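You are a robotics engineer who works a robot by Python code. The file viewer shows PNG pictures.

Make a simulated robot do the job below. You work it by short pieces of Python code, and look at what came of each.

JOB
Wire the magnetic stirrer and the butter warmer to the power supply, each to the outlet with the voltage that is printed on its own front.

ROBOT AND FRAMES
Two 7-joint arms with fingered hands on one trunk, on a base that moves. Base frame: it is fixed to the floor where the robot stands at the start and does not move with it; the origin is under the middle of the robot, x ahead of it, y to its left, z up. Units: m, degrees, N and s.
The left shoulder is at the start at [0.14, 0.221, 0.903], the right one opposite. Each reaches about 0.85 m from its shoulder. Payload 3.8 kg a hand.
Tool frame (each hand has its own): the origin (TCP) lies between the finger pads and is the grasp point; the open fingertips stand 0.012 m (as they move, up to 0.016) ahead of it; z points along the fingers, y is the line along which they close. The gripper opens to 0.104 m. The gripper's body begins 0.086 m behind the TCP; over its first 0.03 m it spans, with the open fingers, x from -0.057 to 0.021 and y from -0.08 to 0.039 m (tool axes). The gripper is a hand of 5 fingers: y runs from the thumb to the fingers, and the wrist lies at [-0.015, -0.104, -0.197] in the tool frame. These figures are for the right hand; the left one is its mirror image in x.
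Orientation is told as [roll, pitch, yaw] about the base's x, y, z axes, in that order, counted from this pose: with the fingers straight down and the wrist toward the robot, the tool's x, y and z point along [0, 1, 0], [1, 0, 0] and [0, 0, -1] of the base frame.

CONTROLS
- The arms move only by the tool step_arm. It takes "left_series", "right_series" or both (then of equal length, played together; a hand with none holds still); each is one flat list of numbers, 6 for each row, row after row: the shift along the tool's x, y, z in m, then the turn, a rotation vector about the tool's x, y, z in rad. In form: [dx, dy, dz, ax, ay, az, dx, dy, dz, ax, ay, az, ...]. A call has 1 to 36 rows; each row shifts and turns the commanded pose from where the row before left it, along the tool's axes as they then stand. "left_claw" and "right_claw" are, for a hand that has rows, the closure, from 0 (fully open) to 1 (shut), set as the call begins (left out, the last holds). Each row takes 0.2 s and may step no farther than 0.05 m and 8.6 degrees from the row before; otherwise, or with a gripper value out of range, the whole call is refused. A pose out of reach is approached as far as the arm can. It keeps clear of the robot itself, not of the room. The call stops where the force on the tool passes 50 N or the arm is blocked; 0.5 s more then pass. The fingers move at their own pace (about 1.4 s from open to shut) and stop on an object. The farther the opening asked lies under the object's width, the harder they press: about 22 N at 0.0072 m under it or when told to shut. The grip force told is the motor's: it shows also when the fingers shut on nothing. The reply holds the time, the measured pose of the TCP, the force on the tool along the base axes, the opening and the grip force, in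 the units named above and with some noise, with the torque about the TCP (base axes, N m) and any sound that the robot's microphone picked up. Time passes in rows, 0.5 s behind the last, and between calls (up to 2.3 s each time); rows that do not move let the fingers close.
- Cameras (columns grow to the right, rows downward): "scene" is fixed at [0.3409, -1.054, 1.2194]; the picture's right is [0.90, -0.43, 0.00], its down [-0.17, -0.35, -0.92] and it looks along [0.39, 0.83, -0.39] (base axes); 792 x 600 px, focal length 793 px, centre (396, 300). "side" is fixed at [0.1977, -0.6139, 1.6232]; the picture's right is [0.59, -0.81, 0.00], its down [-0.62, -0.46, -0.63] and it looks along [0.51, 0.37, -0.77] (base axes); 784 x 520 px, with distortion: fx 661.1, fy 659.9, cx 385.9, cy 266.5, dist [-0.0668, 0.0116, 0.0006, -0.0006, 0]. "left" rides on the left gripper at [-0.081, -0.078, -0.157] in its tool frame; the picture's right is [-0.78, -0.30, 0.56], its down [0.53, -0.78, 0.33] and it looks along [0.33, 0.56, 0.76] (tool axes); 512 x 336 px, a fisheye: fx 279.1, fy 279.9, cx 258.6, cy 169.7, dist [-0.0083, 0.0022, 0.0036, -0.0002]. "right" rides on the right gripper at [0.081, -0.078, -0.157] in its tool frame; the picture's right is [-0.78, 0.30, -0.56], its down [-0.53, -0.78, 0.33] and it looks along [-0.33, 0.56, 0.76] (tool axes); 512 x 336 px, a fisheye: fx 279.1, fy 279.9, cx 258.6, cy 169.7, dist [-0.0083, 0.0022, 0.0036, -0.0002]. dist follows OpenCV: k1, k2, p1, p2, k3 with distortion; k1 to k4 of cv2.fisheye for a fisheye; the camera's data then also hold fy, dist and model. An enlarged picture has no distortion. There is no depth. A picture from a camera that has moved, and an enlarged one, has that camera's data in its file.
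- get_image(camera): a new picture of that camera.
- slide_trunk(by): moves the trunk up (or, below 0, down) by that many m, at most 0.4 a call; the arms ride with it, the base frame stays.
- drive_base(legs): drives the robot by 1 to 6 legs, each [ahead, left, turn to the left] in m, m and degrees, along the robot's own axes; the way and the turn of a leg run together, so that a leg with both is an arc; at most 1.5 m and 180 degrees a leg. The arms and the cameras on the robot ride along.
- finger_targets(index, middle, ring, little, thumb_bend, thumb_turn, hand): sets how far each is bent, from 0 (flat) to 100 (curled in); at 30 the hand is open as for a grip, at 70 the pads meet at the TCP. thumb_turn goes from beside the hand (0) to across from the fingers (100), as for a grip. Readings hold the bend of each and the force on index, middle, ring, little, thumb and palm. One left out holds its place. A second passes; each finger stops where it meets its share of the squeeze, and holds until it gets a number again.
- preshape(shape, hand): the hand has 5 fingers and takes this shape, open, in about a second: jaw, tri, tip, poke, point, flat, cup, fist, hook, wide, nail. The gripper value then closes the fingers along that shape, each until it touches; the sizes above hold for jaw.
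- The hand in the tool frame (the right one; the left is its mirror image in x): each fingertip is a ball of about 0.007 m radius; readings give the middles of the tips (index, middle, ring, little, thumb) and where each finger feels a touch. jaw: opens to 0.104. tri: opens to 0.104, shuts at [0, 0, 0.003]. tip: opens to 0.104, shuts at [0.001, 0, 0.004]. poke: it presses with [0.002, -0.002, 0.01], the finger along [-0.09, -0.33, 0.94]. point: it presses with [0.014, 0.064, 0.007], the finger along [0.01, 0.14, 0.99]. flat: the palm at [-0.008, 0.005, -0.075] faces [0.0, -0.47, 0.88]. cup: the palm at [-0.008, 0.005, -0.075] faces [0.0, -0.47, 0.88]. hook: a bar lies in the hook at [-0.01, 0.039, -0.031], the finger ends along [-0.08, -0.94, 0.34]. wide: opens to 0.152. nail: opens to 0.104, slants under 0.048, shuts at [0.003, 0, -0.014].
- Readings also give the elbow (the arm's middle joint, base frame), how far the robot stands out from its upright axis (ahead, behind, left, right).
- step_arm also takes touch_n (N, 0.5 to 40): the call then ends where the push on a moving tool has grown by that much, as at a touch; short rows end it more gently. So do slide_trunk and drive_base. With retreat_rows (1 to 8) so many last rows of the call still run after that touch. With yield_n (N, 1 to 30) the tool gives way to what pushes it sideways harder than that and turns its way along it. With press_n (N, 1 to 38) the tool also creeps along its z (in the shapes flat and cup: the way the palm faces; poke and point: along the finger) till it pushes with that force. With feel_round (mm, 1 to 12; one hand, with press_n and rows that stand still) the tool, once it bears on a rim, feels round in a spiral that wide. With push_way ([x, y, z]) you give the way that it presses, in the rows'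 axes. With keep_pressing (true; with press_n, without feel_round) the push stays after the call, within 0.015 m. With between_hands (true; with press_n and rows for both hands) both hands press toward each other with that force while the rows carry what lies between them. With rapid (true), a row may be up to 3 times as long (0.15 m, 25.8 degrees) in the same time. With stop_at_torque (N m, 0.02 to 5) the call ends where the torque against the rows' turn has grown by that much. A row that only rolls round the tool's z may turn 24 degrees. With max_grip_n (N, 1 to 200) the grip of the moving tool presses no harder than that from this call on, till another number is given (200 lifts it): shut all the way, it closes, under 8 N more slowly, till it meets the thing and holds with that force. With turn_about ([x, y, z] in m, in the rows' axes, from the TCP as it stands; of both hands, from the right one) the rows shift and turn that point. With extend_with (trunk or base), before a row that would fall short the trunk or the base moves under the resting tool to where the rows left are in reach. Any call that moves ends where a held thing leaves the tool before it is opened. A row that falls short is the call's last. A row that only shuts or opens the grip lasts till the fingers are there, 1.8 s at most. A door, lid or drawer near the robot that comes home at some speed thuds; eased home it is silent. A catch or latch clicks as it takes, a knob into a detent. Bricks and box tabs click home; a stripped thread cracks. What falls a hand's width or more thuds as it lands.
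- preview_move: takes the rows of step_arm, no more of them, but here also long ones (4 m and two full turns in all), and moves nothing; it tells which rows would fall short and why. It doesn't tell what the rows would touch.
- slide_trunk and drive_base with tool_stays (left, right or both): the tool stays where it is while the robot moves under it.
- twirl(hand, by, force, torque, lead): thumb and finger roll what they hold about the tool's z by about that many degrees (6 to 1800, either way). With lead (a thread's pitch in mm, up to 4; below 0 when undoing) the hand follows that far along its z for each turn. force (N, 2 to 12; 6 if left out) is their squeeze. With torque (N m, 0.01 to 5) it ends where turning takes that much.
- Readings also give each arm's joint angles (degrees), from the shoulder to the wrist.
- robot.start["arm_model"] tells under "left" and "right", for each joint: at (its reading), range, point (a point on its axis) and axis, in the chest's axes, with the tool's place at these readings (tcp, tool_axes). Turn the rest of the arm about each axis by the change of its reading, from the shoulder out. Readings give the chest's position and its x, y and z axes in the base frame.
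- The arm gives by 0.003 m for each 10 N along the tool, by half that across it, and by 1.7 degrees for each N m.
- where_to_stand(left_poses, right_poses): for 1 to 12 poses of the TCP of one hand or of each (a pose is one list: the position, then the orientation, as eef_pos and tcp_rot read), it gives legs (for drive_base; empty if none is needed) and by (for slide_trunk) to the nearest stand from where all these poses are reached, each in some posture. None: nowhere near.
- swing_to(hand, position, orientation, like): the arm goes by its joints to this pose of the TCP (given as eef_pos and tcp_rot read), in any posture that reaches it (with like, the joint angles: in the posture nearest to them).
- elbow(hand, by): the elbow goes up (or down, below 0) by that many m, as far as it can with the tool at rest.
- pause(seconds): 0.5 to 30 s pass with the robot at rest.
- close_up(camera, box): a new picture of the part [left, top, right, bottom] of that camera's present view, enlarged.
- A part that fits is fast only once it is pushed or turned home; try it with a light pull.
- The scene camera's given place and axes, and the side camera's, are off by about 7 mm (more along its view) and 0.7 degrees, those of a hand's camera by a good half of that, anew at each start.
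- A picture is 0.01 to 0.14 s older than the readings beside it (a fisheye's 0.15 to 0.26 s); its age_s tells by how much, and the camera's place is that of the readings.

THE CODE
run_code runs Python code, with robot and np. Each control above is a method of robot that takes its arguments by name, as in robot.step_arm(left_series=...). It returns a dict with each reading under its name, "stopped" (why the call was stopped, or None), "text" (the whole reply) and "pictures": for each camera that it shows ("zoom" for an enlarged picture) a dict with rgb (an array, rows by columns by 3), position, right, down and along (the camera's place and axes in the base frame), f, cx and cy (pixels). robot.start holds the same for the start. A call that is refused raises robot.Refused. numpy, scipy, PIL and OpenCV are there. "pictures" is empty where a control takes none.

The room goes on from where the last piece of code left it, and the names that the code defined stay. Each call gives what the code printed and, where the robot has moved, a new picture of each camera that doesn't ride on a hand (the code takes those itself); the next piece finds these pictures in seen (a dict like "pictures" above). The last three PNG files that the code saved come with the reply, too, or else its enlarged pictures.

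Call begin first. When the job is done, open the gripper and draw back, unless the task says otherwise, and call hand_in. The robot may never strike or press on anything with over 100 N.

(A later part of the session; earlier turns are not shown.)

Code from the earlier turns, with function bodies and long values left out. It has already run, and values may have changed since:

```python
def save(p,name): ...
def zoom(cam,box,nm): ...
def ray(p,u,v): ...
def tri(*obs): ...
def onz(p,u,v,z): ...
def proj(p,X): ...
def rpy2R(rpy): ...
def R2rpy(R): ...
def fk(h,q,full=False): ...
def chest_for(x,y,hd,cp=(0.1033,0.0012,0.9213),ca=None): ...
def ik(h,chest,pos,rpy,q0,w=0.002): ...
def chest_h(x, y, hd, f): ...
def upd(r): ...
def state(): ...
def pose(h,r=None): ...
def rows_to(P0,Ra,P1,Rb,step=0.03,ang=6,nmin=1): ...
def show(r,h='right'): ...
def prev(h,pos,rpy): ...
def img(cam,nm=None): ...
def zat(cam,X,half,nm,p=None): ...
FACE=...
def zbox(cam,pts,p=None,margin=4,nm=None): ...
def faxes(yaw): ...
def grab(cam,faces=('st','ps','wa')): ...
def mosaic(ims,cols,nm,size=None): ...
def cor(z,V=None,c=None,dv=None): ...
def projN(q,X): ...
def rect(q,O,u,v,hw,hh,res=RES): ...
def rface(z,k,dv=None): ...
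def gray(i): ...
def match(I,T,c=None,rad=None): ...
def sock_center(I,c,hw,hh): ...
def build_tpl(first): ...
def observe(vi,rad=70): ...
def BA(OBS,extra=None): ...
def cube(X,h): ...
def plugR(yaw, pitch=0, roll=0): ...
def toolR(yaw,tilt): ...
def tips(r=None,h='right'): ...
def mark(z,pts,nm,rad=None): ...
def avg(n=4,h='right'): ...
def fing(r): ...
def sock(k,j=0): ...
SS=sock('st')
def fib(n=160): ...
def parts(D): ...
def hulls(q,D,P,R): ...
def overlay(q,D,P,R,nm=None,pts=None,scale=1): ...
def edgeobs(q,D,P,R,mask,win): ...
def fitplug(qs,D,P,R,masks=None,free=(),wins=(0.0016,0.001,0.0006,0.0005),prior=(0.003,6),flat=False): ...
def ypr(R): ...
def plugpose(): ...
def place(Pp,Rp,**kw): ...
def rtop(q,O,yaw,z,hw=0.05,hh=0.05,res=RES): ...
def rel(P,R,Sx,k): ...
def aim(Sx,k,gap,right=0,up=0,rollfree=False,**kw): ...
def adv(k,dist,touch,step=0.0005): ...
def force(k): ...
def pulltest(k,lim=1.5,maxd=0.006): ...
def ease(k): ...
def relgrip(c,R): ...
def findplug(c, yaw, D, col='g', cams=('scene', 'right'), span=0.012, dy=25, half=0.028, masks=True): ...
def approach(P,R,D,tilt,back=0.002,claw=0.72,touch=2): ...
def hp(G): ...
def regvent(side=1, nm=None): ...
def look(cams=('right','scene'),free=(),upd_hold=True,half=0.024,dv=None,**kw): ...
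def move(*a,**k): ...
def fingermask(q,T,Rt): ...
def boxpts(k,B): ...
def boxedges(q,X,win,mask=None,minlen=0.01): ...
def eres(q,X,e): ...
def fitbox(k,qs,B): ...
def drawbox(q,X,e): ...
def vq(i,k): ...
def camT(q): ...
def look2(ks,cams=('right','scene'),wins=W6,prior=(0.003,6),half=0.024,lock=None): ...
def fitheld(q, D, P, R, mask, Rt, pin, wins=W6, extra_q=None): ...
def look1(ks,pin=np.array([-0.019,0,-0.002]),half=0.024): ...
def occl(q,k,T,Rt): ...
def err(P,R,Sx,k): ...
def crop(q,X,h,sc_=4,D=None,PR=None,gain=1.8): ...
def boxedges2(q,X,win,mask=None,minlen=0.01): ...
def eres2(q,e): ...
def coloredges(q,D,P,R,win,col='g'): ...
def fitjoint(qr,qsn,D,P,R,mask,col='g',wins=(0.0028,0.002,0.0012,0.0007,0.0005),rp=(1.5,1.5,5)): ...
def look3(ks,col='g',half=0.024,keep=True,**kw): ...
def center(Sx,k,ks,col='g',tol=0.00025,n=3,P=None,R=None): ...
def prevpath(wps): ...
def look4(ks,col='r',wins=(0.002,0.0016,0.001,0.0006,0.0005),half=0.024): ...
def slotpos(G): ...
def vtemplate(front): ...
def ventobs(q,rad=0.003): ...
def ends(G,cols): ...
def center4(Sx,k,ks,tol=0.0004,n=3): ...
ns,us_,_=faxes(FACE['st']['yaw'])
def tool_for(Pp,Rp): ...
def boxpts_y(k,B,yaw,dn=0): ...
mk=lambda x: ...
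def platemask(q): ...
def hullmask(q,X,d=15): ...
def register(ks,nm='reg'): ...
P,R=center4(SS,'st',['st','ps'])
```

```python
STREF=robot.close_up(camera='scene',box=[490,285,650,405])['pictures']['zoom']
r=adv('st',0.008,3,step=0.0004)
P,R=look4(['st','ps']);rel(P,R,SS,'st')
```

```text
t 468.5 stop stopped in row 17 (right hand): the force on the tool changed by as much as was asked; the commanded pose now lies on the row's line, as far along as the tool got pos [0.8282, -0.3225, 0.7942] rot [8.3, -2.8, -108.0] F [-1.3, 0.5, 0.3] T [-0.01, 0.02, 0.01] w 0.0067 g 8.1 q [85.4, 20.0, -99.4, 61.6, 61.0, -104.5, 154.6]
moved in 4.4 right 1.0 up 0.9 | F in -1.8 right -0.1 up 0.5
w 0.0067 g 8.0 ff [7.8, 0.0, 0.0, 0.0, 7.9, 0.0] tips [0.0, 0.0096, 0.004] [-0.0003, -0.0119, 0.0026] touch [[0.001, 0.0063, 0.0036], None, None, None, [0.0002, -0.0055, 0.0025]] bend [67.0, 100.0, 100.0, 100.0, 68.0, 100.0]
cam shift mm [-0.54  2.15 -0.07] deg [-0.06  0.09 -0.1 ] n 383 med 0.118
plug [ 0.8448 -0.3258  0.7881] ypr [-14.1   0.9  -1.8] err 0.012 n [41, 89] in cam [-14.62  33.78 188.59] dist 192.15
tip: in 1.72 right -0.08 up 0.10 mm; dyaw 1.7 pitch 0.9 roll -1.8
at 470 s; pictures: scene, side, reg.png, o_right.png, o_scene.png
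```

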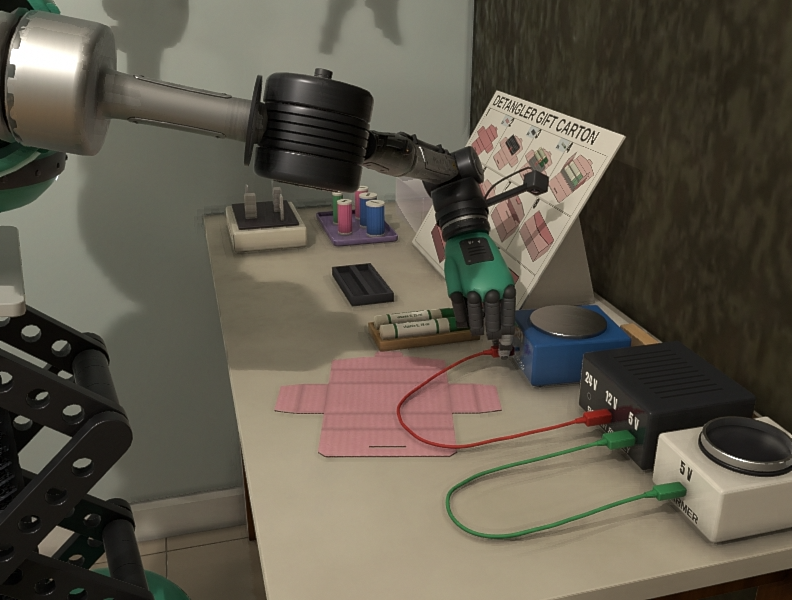

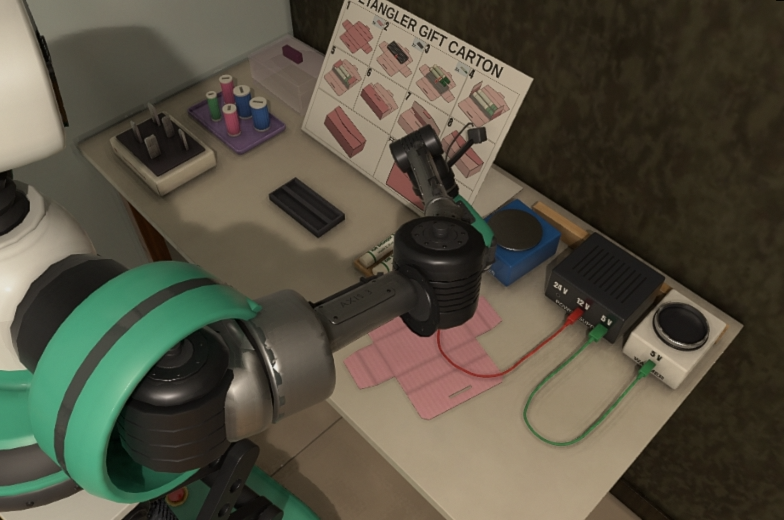

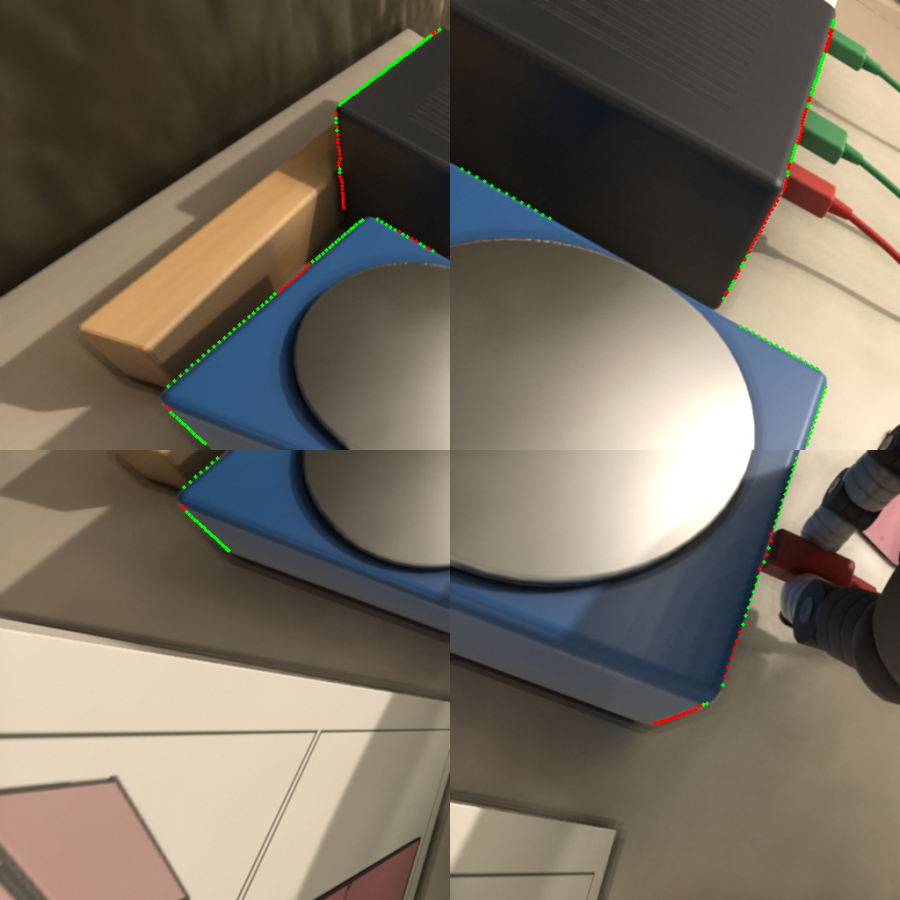

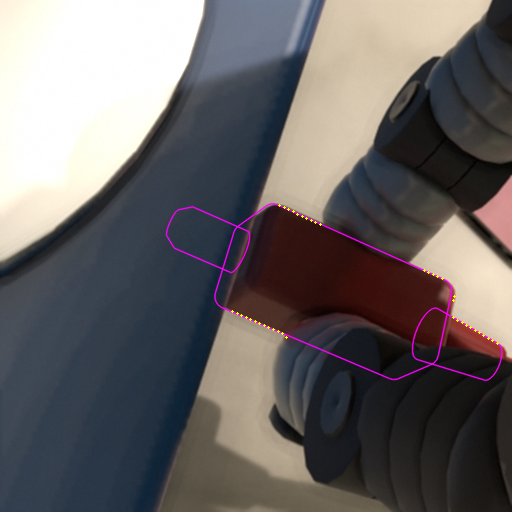

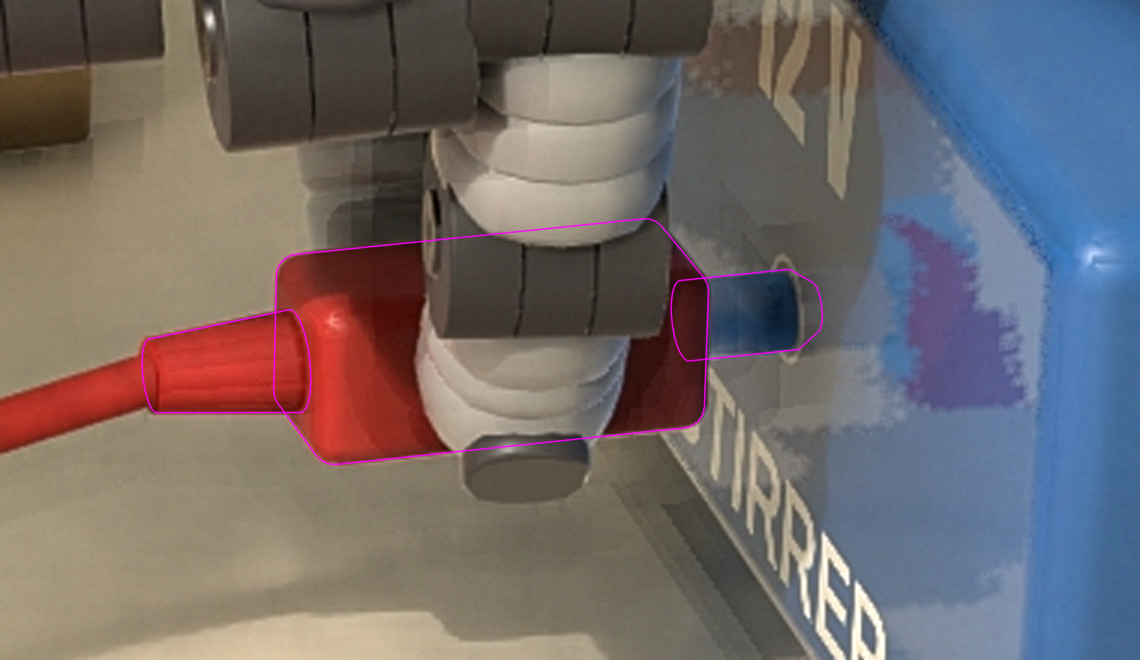

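```python
n_,u_,v_=faxes(FACE['st']['yaw'])
r=move('right',d=-u_*0.0005+np.array([0,0,0.0001]),step=0.0005,still=1,quiet=True)
r=upd(robot.step_arm(right_series=[0.]*18,right_claw=1.0,max_grip_n=14));fing(r)
r=adv('st',0.005,5,step=0.0004)
P,R=look4(['st','ps']);rel(P,R,SS,'st')
```

```text
w 0.0068 g 14.2 ff [14.0, 0.0, 0.0, 0.0, 13.3, 0.0] tips [0.0023, 0.0096, 0.0042] [0.0, -0.0118, 0.0034] touch [[0.0011, 0.0064, 0.004], None, None, None, [0.0001, -0.006, 0.0022]] bend [67.0, 100.0, 100.0, 100.0, 68.0, 100.0]
t 474.0 stop stopped in row 12 (right hand): the force on the tool changed by as much as was asked; the commanded pose now lies on the row's line, as far along as the tool got pos [0.8303, -0.3221, 0.7926] rot [8.0, -2.8, -108.0] F [-3.3, 1.1, 0.6] T [0.0, 0.01, -0.02] w 0.0068 g 14.0 q [85.3, 19.6, -99.3, 60.6, 60.9, -104.3, 153.9]
moved in 1.5 right 0.4 up -0.8 | F in -3.5 right 0.2 up 0.4
w 0.0068 g 13.8 ff [13.7, 0.0, 0.1, 0.0, 13.6, 0.0] tips [0.0023, 0.0096, 0.0042] [0.0016, -0.0105, 0.0037] touch [[0.0011, 0.0067, 0.0038], None, None, None, [0.0014, -0.0059, 0.0035]] bend [67.0, 100.0, 100.0, 100.0, 68.0, 100.0]
cam shift mm [-0.15  2.53 -0.9 ] deg [-0.09  0.16 -0.08] n 388 med 0.117
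plug [ 0.8465 -0.3265  0.788 ] ypr [-13.9   1.6  -0.2] err 0.01 n [29, 84] in cam [-14.4   32.84 188.51] dist 191.89
tip: in 3.61 right 0.01 up 0.11 mm; dyaw 2.0 pitch 1.6 roll -0.2
at 475 s; pictures: scene, side, reg.png, o_right.png, o_scene.png
```

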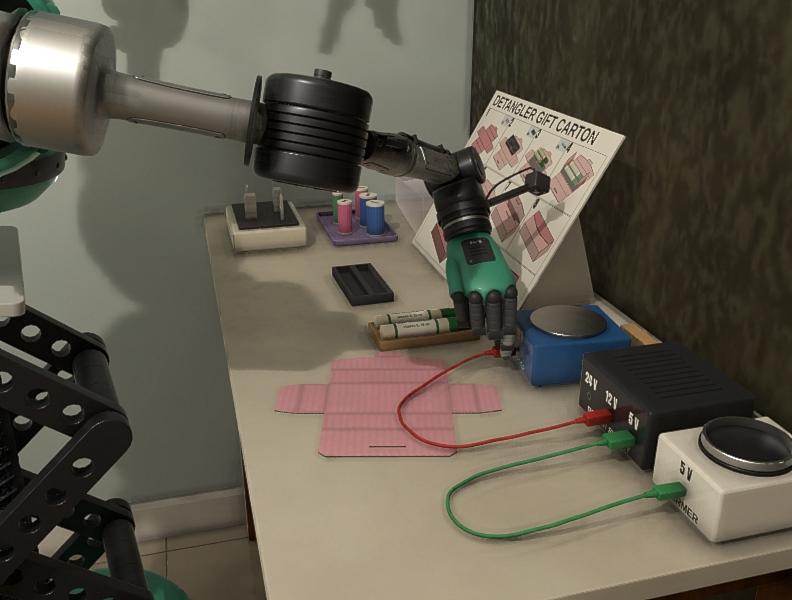

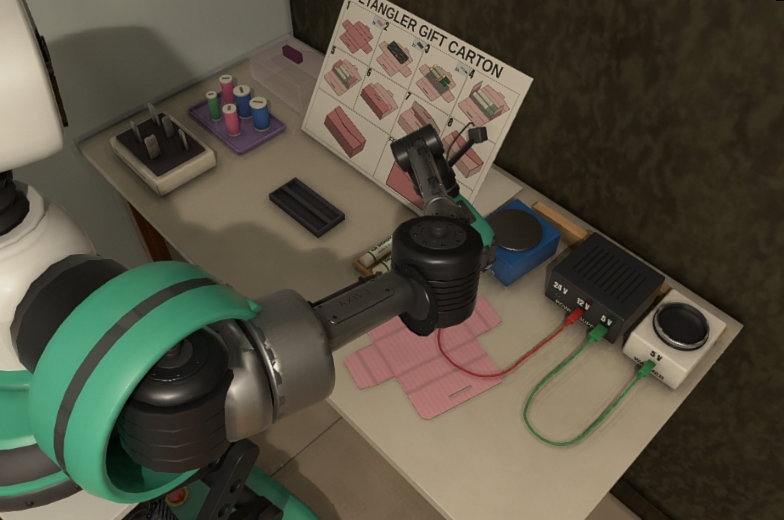

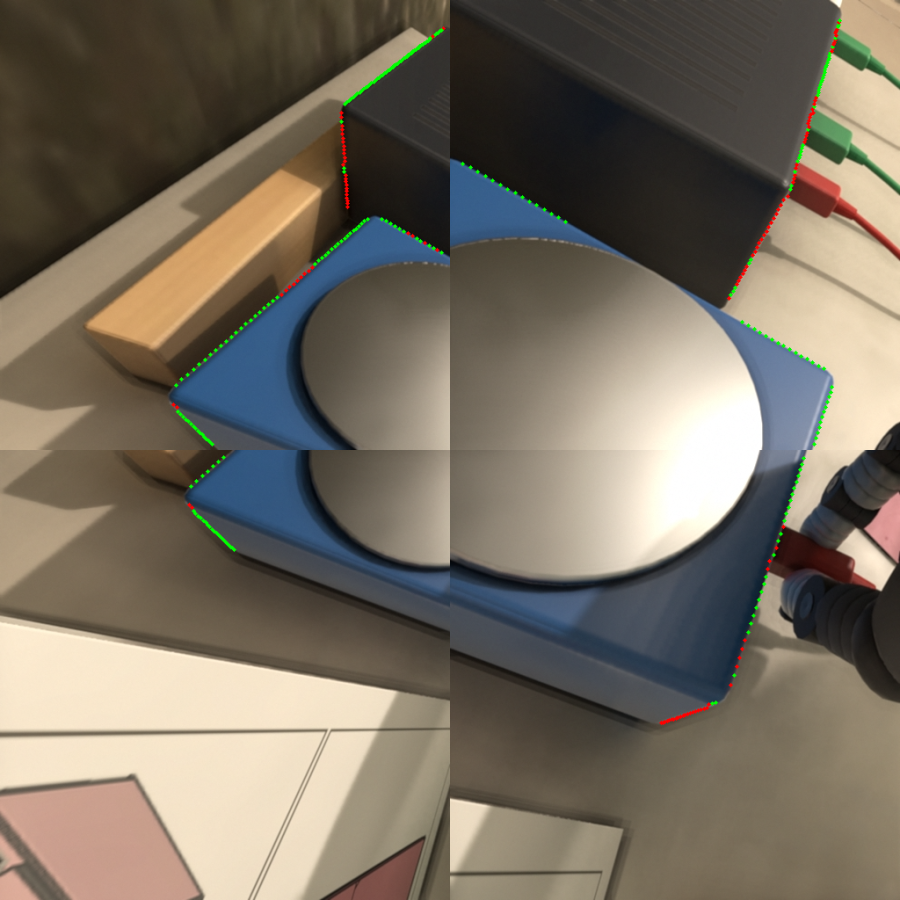

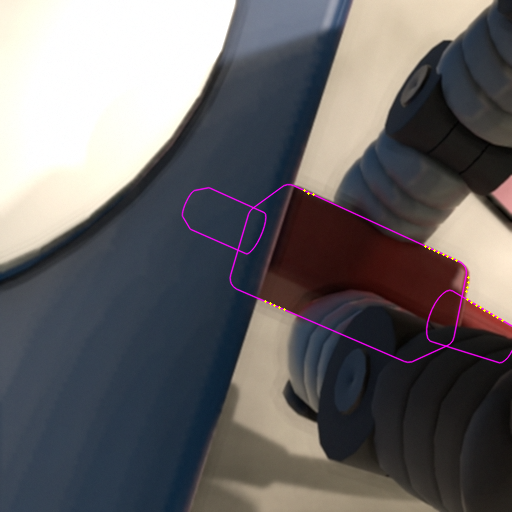

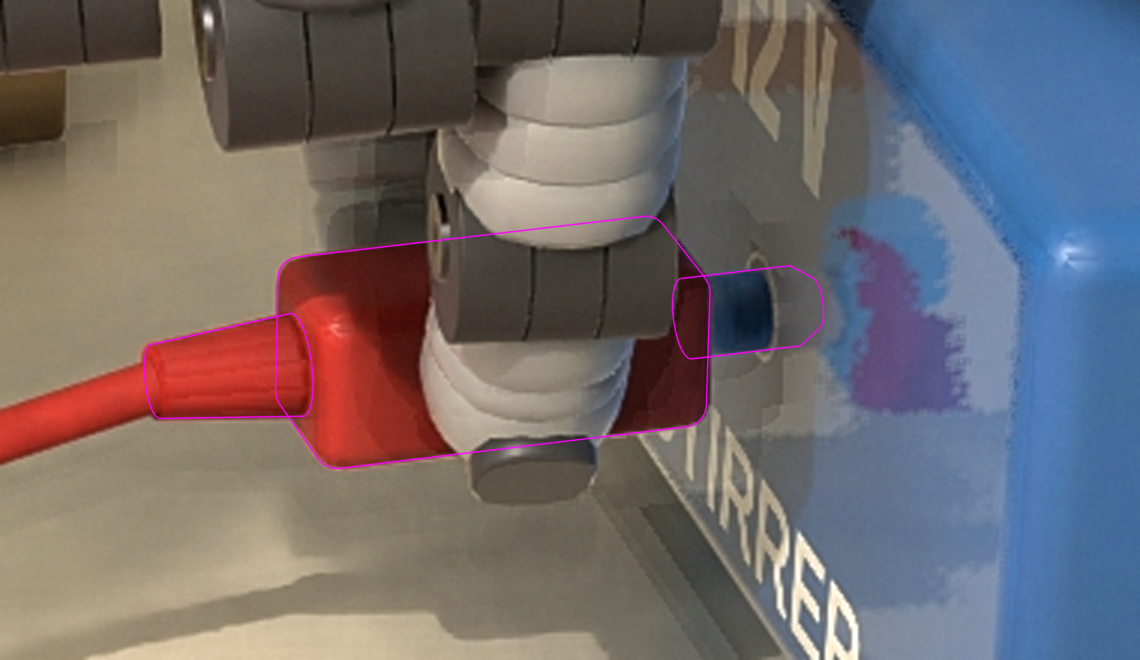

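```python
r=move('right',d=-u_*0.0005+np.array([0,0,0.0005]),step=0.0005,still=1,quiet=True)
r=upd(robot.step_arm(right_series=[0.]*12,right_claw=1.0,max_grip_n=18));fing(r)
r=adv('st',0.008,7,step=0.0005)
print([ (k,r[k]) for k in r if 'sound' in k or 'heard' in k])
P,R=look4(['st','ps']);rel(P,R,SS,'st')
z=robot.close_up(camera='scene',box=[490,285,650,405])['pictures']['zoom']
from PIL import Image
Image.fromarray(np.hstack([STREF['rgb'],z['rgb']])).save('stcmp.png')
```

```text
w 0.0053 g 17.9 ff [16.6, 0.1, 0.0, 0.1, 16.9, 0.0] tips [0.0013, 0.0098, 0.0036] [0.0016, -0.0105, 0.0037] touch [[0.0017, 0.0056, 0.0043], None, None, None, [0.0013, -0.0064, 0.003]] bend [67.0, 100.0, 100.0, 100.0, 68.0, 100.0]
t 479.2 stop stopped in row 11 (right hand): the force on the tool changed by as much as was asked; the commanded pose now lies on the row's line, as far along as the tool got pos [0.8325, -0.323, 0.7943] rot [7.8, -2.7, -107.9] F [-5.7, 1.4, 0.8] T [0.01, 0.01, 0.0] w 0.005 g 18.0 q [85.2, 19.0, -99.1, 59.4, 60.9, -104.3, 153.2]
moved in 0.8 right -0.0 up 0.5 | F in -5.5 right -0.2 up 0.6
w 0.0053 g 18.3 ff [17.8, 0.0, 0.0, 0.0, 17.7, 0.0] tips [0.0013, 0.0098, 0.0036] [0.0003, -0.0104, 0.0029] touch [[0.0007, 0.0063, 0.0042], None, None, None, [0.0009, -0.0062, 0.003]] bend [67.0, 100.0, 100.0, 100.0, 68.0, 100.0]
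[]
cam shift mm [-0.11  1.4  -1.  ] deg [-0.05  0.11  0.01] n 382 med 0.116
plug [ 0.8476 -0.3263  0.7881] ypr [-16.4   1.2   0.1] err 0.013 n [28, 90] in cam [-13.89  32.84 189.19] dist 192.52
tip: in 4.63 right 0.01 up 0.15 mm; dyaw -0.6 pitch 1.2 roll 0.1
at 481 s; pictures: scene, side, o_right.png, o_scene.png, stcmp.png
```

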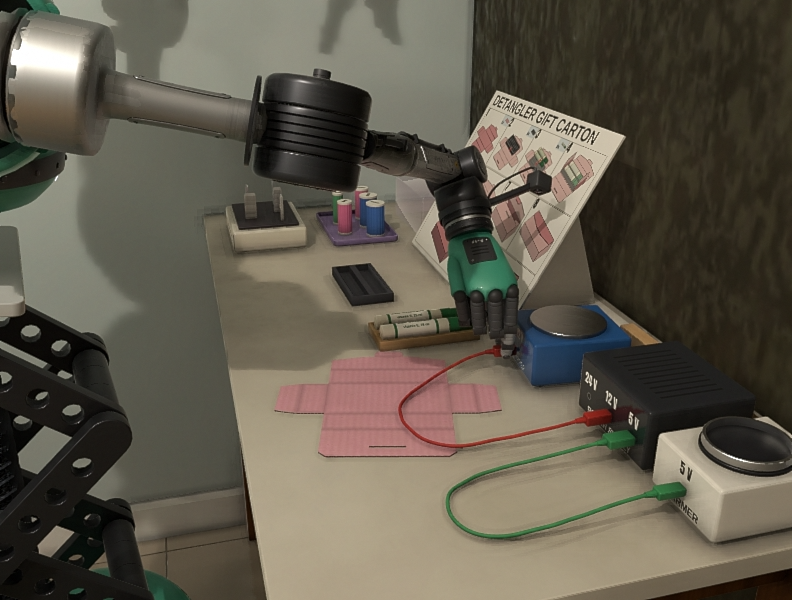

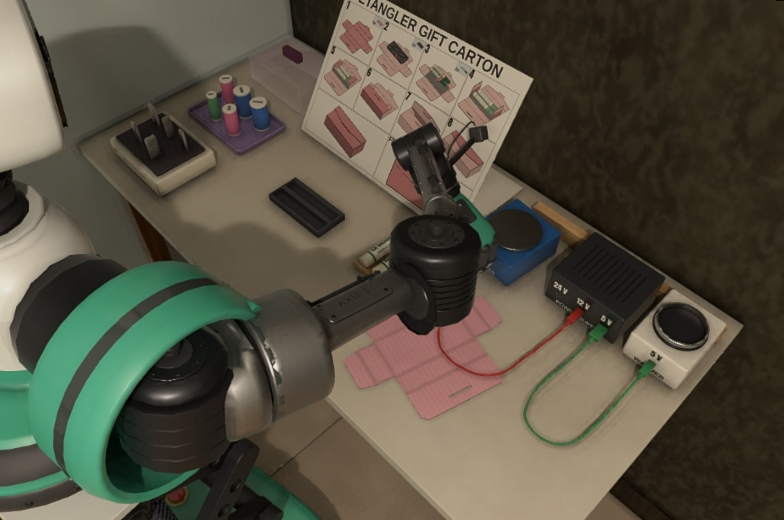

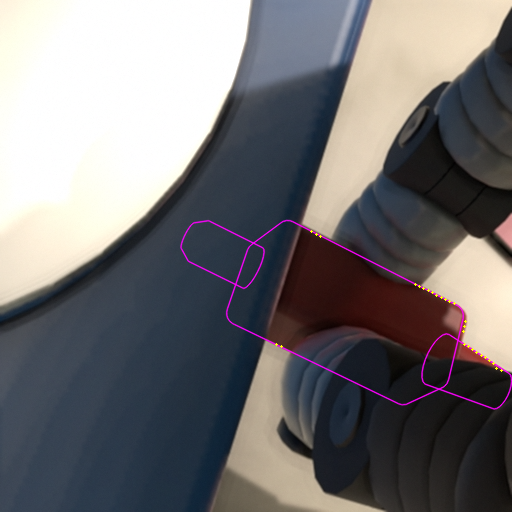

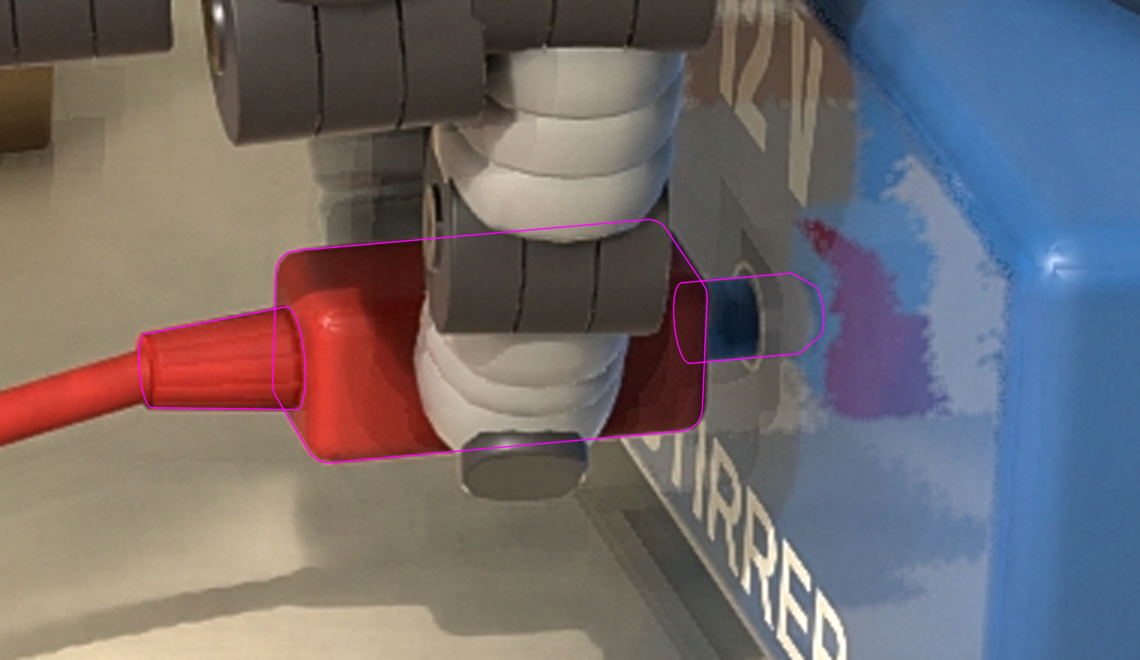

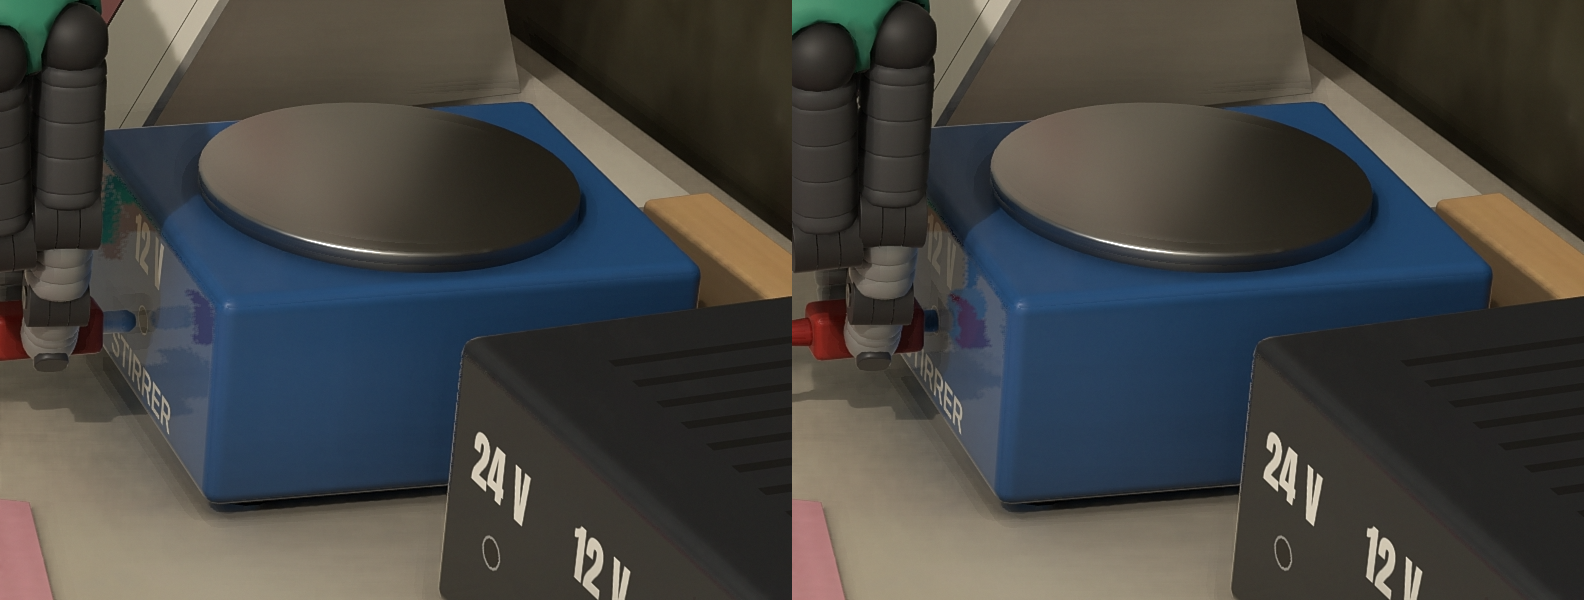

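```python
r=adv('st',0.009,10,step=0.0005)
print([l for l in r['text'].split('\n') if 'sound' in l or 'click' in l])
P,R=look4(['st','ps']);rel(P,R,SS,'st')
z=robot.close_up(camera='scene',box=[490,285,650,405])['pictures']['zoom']
Image.fromarray(np.hstack([STREF['rgb'],z['rgb']])).save('stcmp.png')
```

```text
t 484.3 stop None pos [0.8385, -0.3242, 0.7937] rot [7.6, -2.7, -108.0] F [-12.3, 3.0, 1.0] T [0.05, 0.04, -0.06] w 0.0052 g 18.2 q [85.1, 17.9, -98.9, 56.6, 60.7, -103.7, 151.4]
moved in 6.1 right -0.9 up -0.6 | F in -12.8 right 0.4 up 1.0
w 0.0052 g 18.2 ff [17.5, 0.0, 0.1, 0.0, 17.1, 0.1] tips [0.0013, 0.0098, 0.0036] [-0.0014, -0.0102, 0.0031] touch [[0.001, 0.007, 0.0041], None, None, None, [-0.0007, -0.0046, 0.0032]] bend [66.0, 100.0, 100.0, 100.0, 68.0, 100.0]
[]
cam shift mm [-0.59  0.75  0.  ] deg [-0.05  0.11 -0.11] n 357 med 0.109
plug [ 0.8516 -0.3279  0.7883] ypr [-15.6  -0.5  -0.1] err 0.022 n [22, 74] in cam [-12.7   33.52 189.77] dist 193.12
tip: in 8.91 right 0.27 up 0.08 mm; dyaw 0.2 pitch -0.5 roll -0.1
at 486 s; pictures: scene, side, o_right.png, o_scene.png, stcmp.png
```

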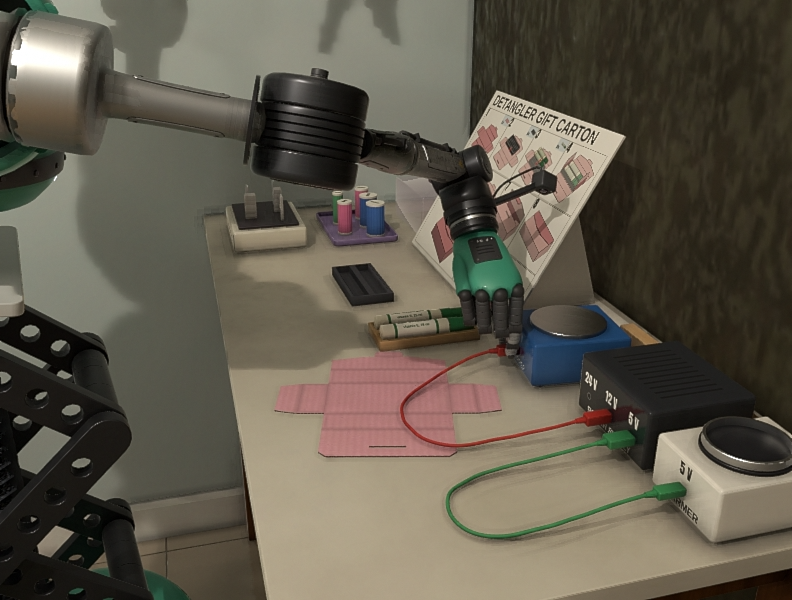

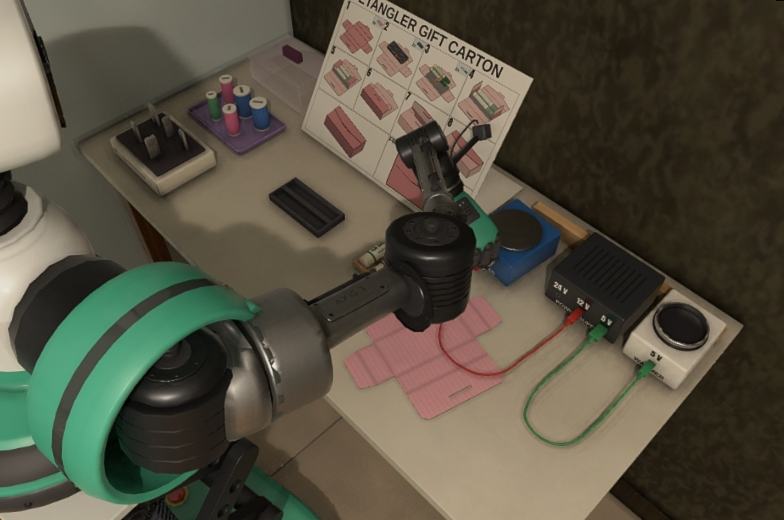

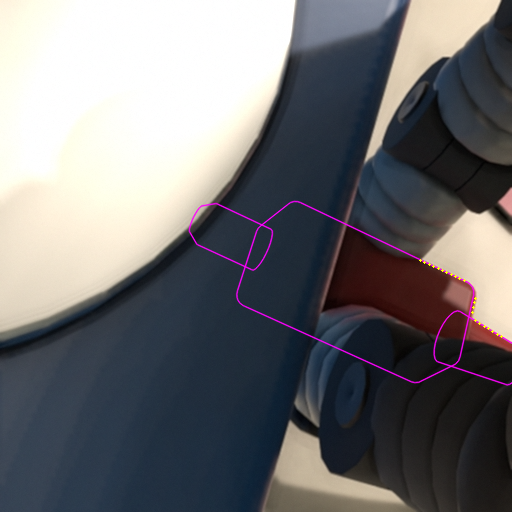

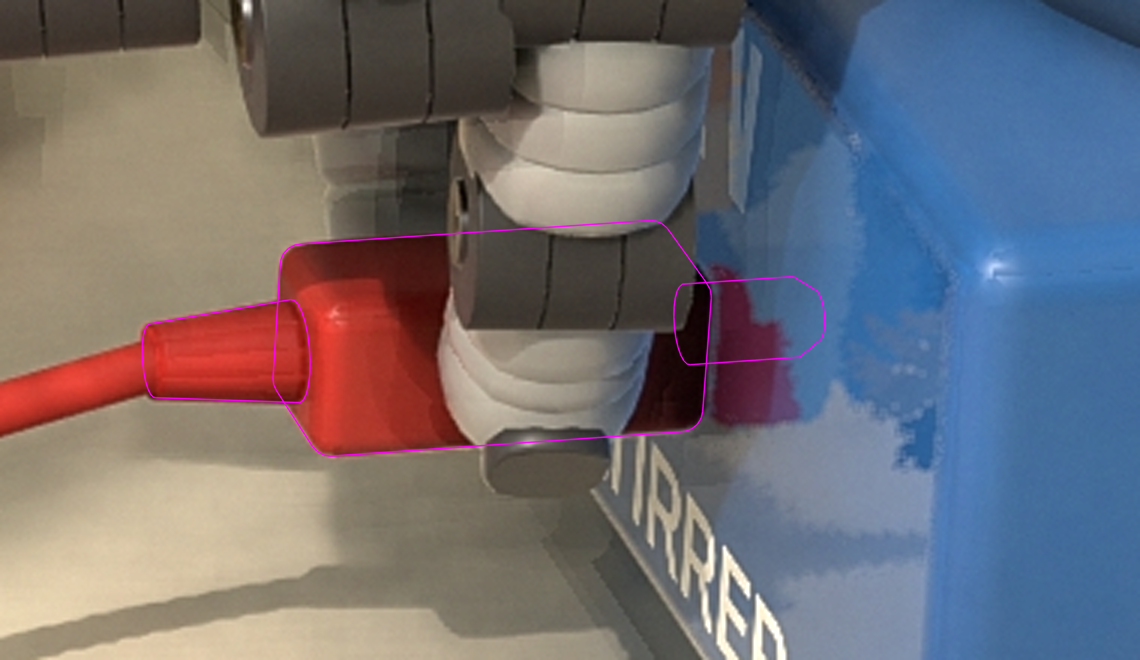

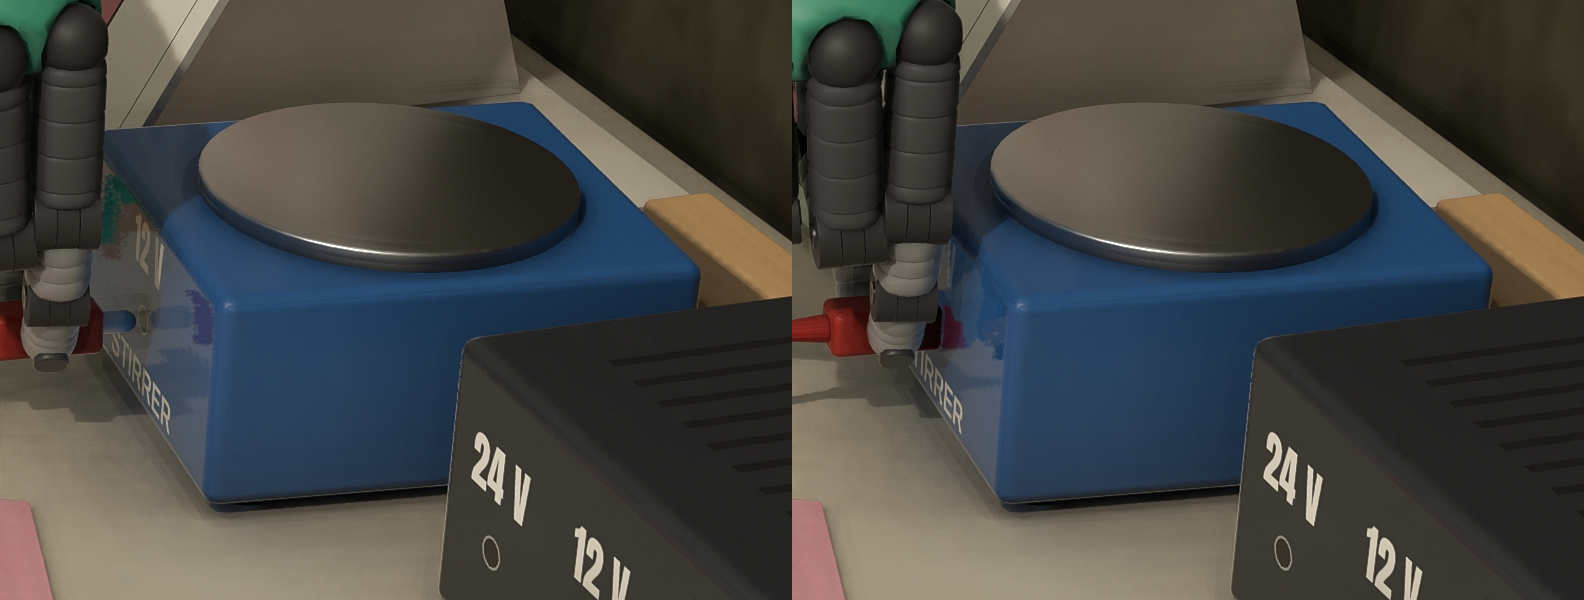

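```python
r=adv('st',0.0012,4,step=0.0004)
P,R=look4(['st','ps']);rel(P,R,SS,'st')
pulltest('st',1.2,0.010)
P,R=look4(['st','ps']);rel(P,R,SS,'st')
```

```text
t 486.8 stop None pos [0.8407, -0.3244, 0.792] rot [7.5, -2.7, -108.0] F [-11.8, 4.1, 1.4] T [0.0, 0.04, -0.04] w 0.0056 g 18.1 q [85.1, 17.6, -98.9, 56.0, 60.6, -103.6, 151.0]
moved in 2.3 right -0.3 up -1.6 | F in -11.7 right 0.4 up 0.6
w 0.0056 g 17.8 ff [17.4, 0.1, 0.0, 0.0, 16.8, 0.0] tips [0.0013, 0.0098, 0.0036] [0.0006, -0.0105, 0.0035] touch [[0.001, 0.0063, 0.0035], None, None, None, [0.0001, -0.0057, 0.0029]] bend [67.0, 100.0, 100.0, 100.0, 68.0, 100.0]
cam shift mm [-3.03  3.24 -0.01] deg [-0.12 -0.21  0.57] n 342 med 0.223
plug [ 0.8536 -0.3283  0.7883] ypr [-14.   -1.1   1.4] err 0.01 n [21, 69] in cam [-14.29  33.29 188.21] dist 191.66
tip: in 10.89 right -0.09 up -0.01 mm; dyaw 1.8 pitch -1.1 roll 1.4
  back 0.0 mm, F [-11.6   0.3   1.1] [ 0.8407 -0.3244  0.792 ]
  back 1.0 mm, F [-10.3   0.7   0.6] [ 0.8404 -0.3243  0.792 ]
  back 2.0 mm, F [-9.5  0.9  0.7] [ 0.8394 -0.3244  0.7949]
  back 3.0 mm, F [-7.1  1.1  1.2] [ 0.8389 -0.3244  0.7949]
  back 4.0 mm, F [-4.5  1.1  2.2] [ 0.838  -0.3241  0.7938]
  back 5.0 mm, F [-3.8  0.7  1. ] [ 0.8385 -0.3252  0.7935]
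  back 6.0 mm, F [-1.8  1.   1.5] [ 0.8381 -0.325   0.7935]
  back 6.4 mm, F [-1.1  0.7  0.9] [ 0.8382 -0.325   0.7934]
  back 6.8 mm, F [1.3 0.8 1. ] [ 0.8374 -0.3245  0.7936]
cam shift mm [-4.62  1.64 -0.4 ] deg [-0.04 -0.08  0.67] n 363 med 0.227
plug [ 0.8536 -0.3284  0.7884] ypr [-14.8  -0.5  -0.1] err 0.014 n [17, 75] in cam [-16.52  32.58 187.19] dist 190.72
tip: in 10.94 right 0.08 up 0.24 mm; dyaw 1.0 pitch -0.5 roll -0.1
at 499 s; pictures: scene, side, reg.png, o_right.png, o_scene.png
```

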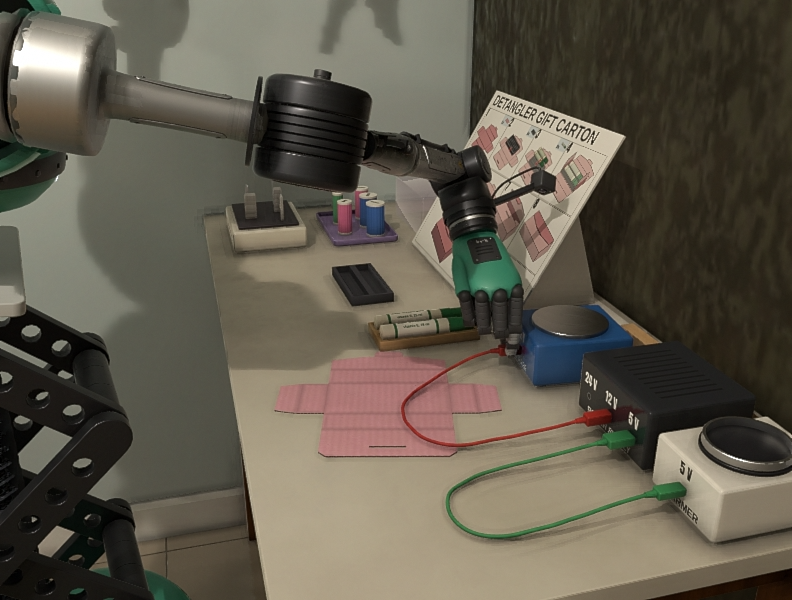

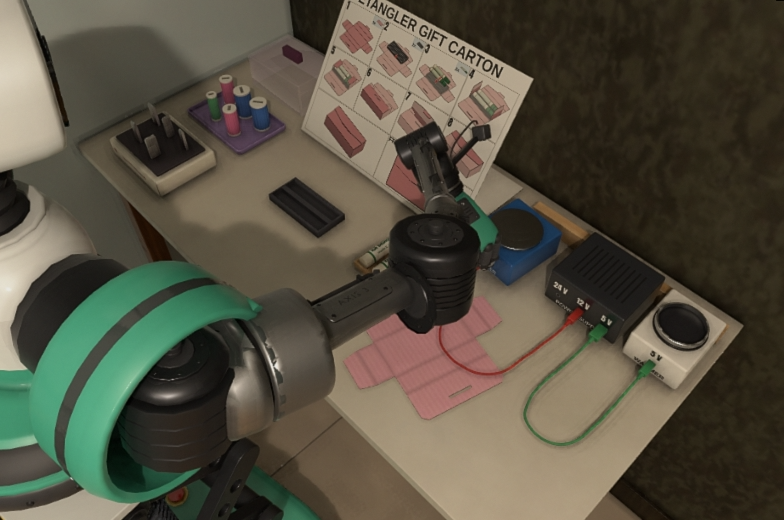

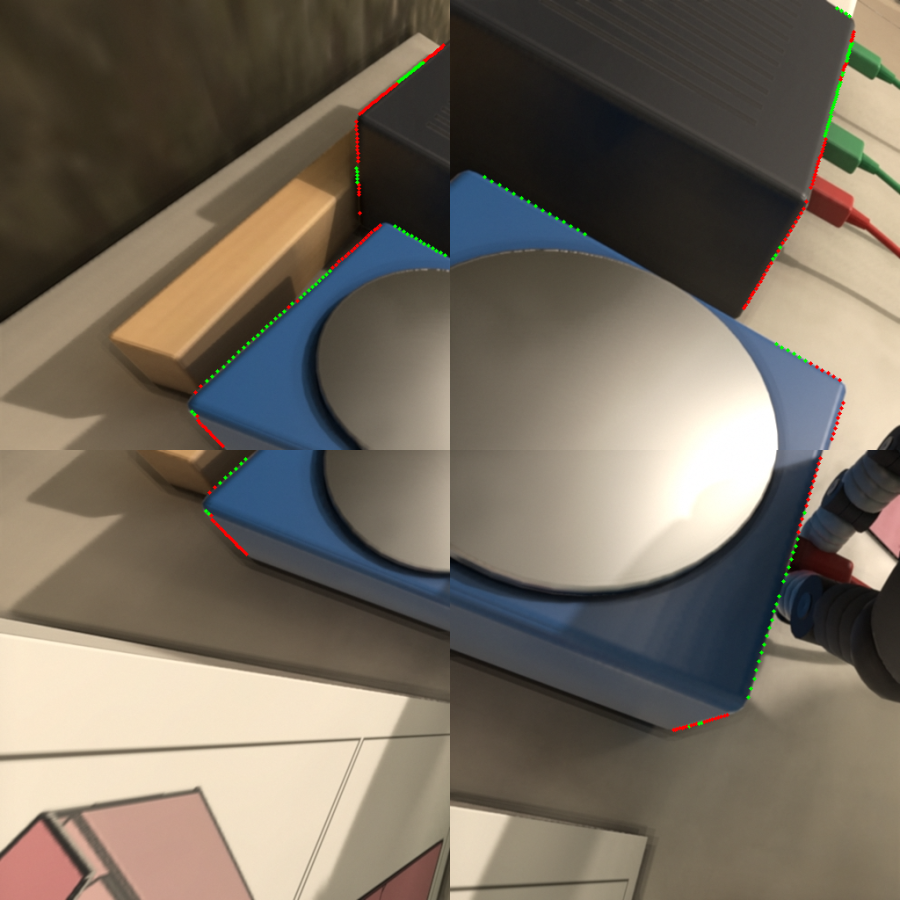

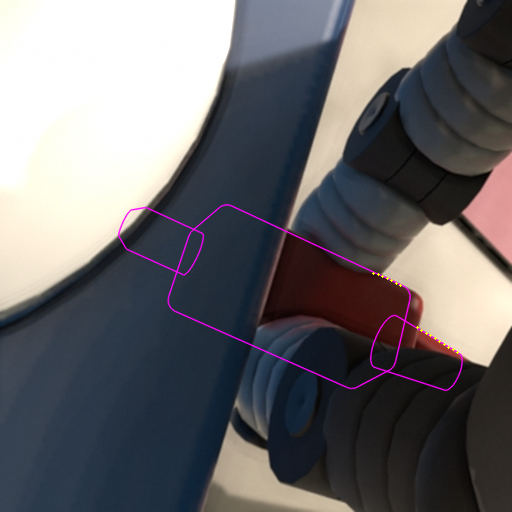

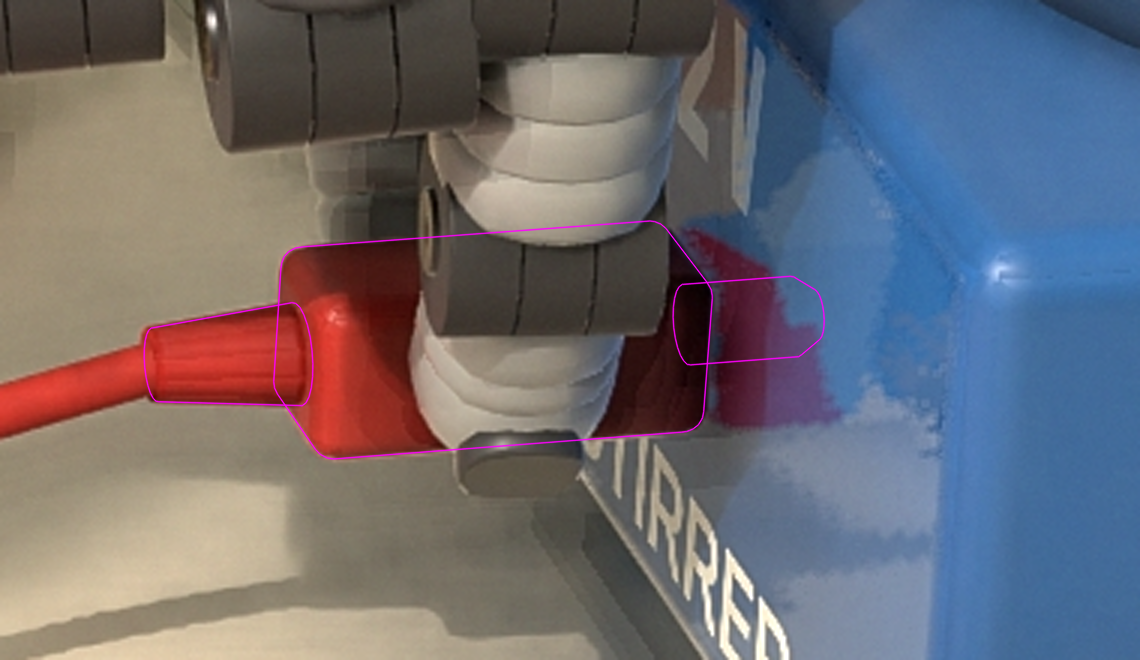

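```python
r=adv('st',0.006,9,step=0.0005)
ease('st')
r=upd(robot.step_arm(right_series=[0.]*24,right_claw=0.78));fing(r);show(r)
z=robot.close_up(camera='scene',box=[490,285,650,405])['pictures']['zoom']
Image.fromarray(np.hstack([STREF['rgb'],z['rgb']])).save('stcmp.png')
img('right','r_now')
```

```text
t 501.7 stop stopped in row 12 (right hand): the force on the tool changed by as much as was asked; the commanded pose now lies on the row's line, as far along as the tool got pos [0.8395, -0.3252, 0.7941] rot [7.8, -2.8, -108.0] F [-5.9, 0.8, 1.2] T [0.0, 0.04, -0.03] w 0.0056 g 18.2 q [85.0, 18.2, -98.6, 57.0, 60.2, -103.8, 151.6]
moved in 2.2 right 0.2 up 0.5 | F in -5.0 right 0.9 up 1.4
w 0.0056 g 17.5 ff [18.3, 0.0, 0.1, 0.1, 17.5, 0.0] tips [0.0013, 0.0096, 0.0038] [0.0002, -0.0108, 0.0031] touch [[0.001, 0.0066, 0.0036], None, None, None, [-0.0002, -0.0056, 0.0031]] bend [68.0, 100.0, 100.0, 100.0, 68.0, 100.0]
eased [-2.2  0.5  0.6]
w 0.0225 g 0.1 ff [0.0, 0.0, 0.1, 0.0, 0.0, 0.0] tips [-0.0001, 0.0188, 0.0045] [-0.0005, -0.0194, 0.003] touch None bend [60.0, 93.0, 95.0, 97.0, 62.0, 100.0]
t 507.4 stop None pos [0.8392, -0.3251, 0.7921] rot [7.8, -2.7, -108.0] F [0.7, 0.0, 0.1] T [0.0, -0.01, -0.04] w 0.0225 g 0.1 q [84.9, 18.4, -98.5, 57.5, 60.1, -103.9, 152.0]
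at 507 s; pictures: scene, side, stcmp.png, r_now.png
```

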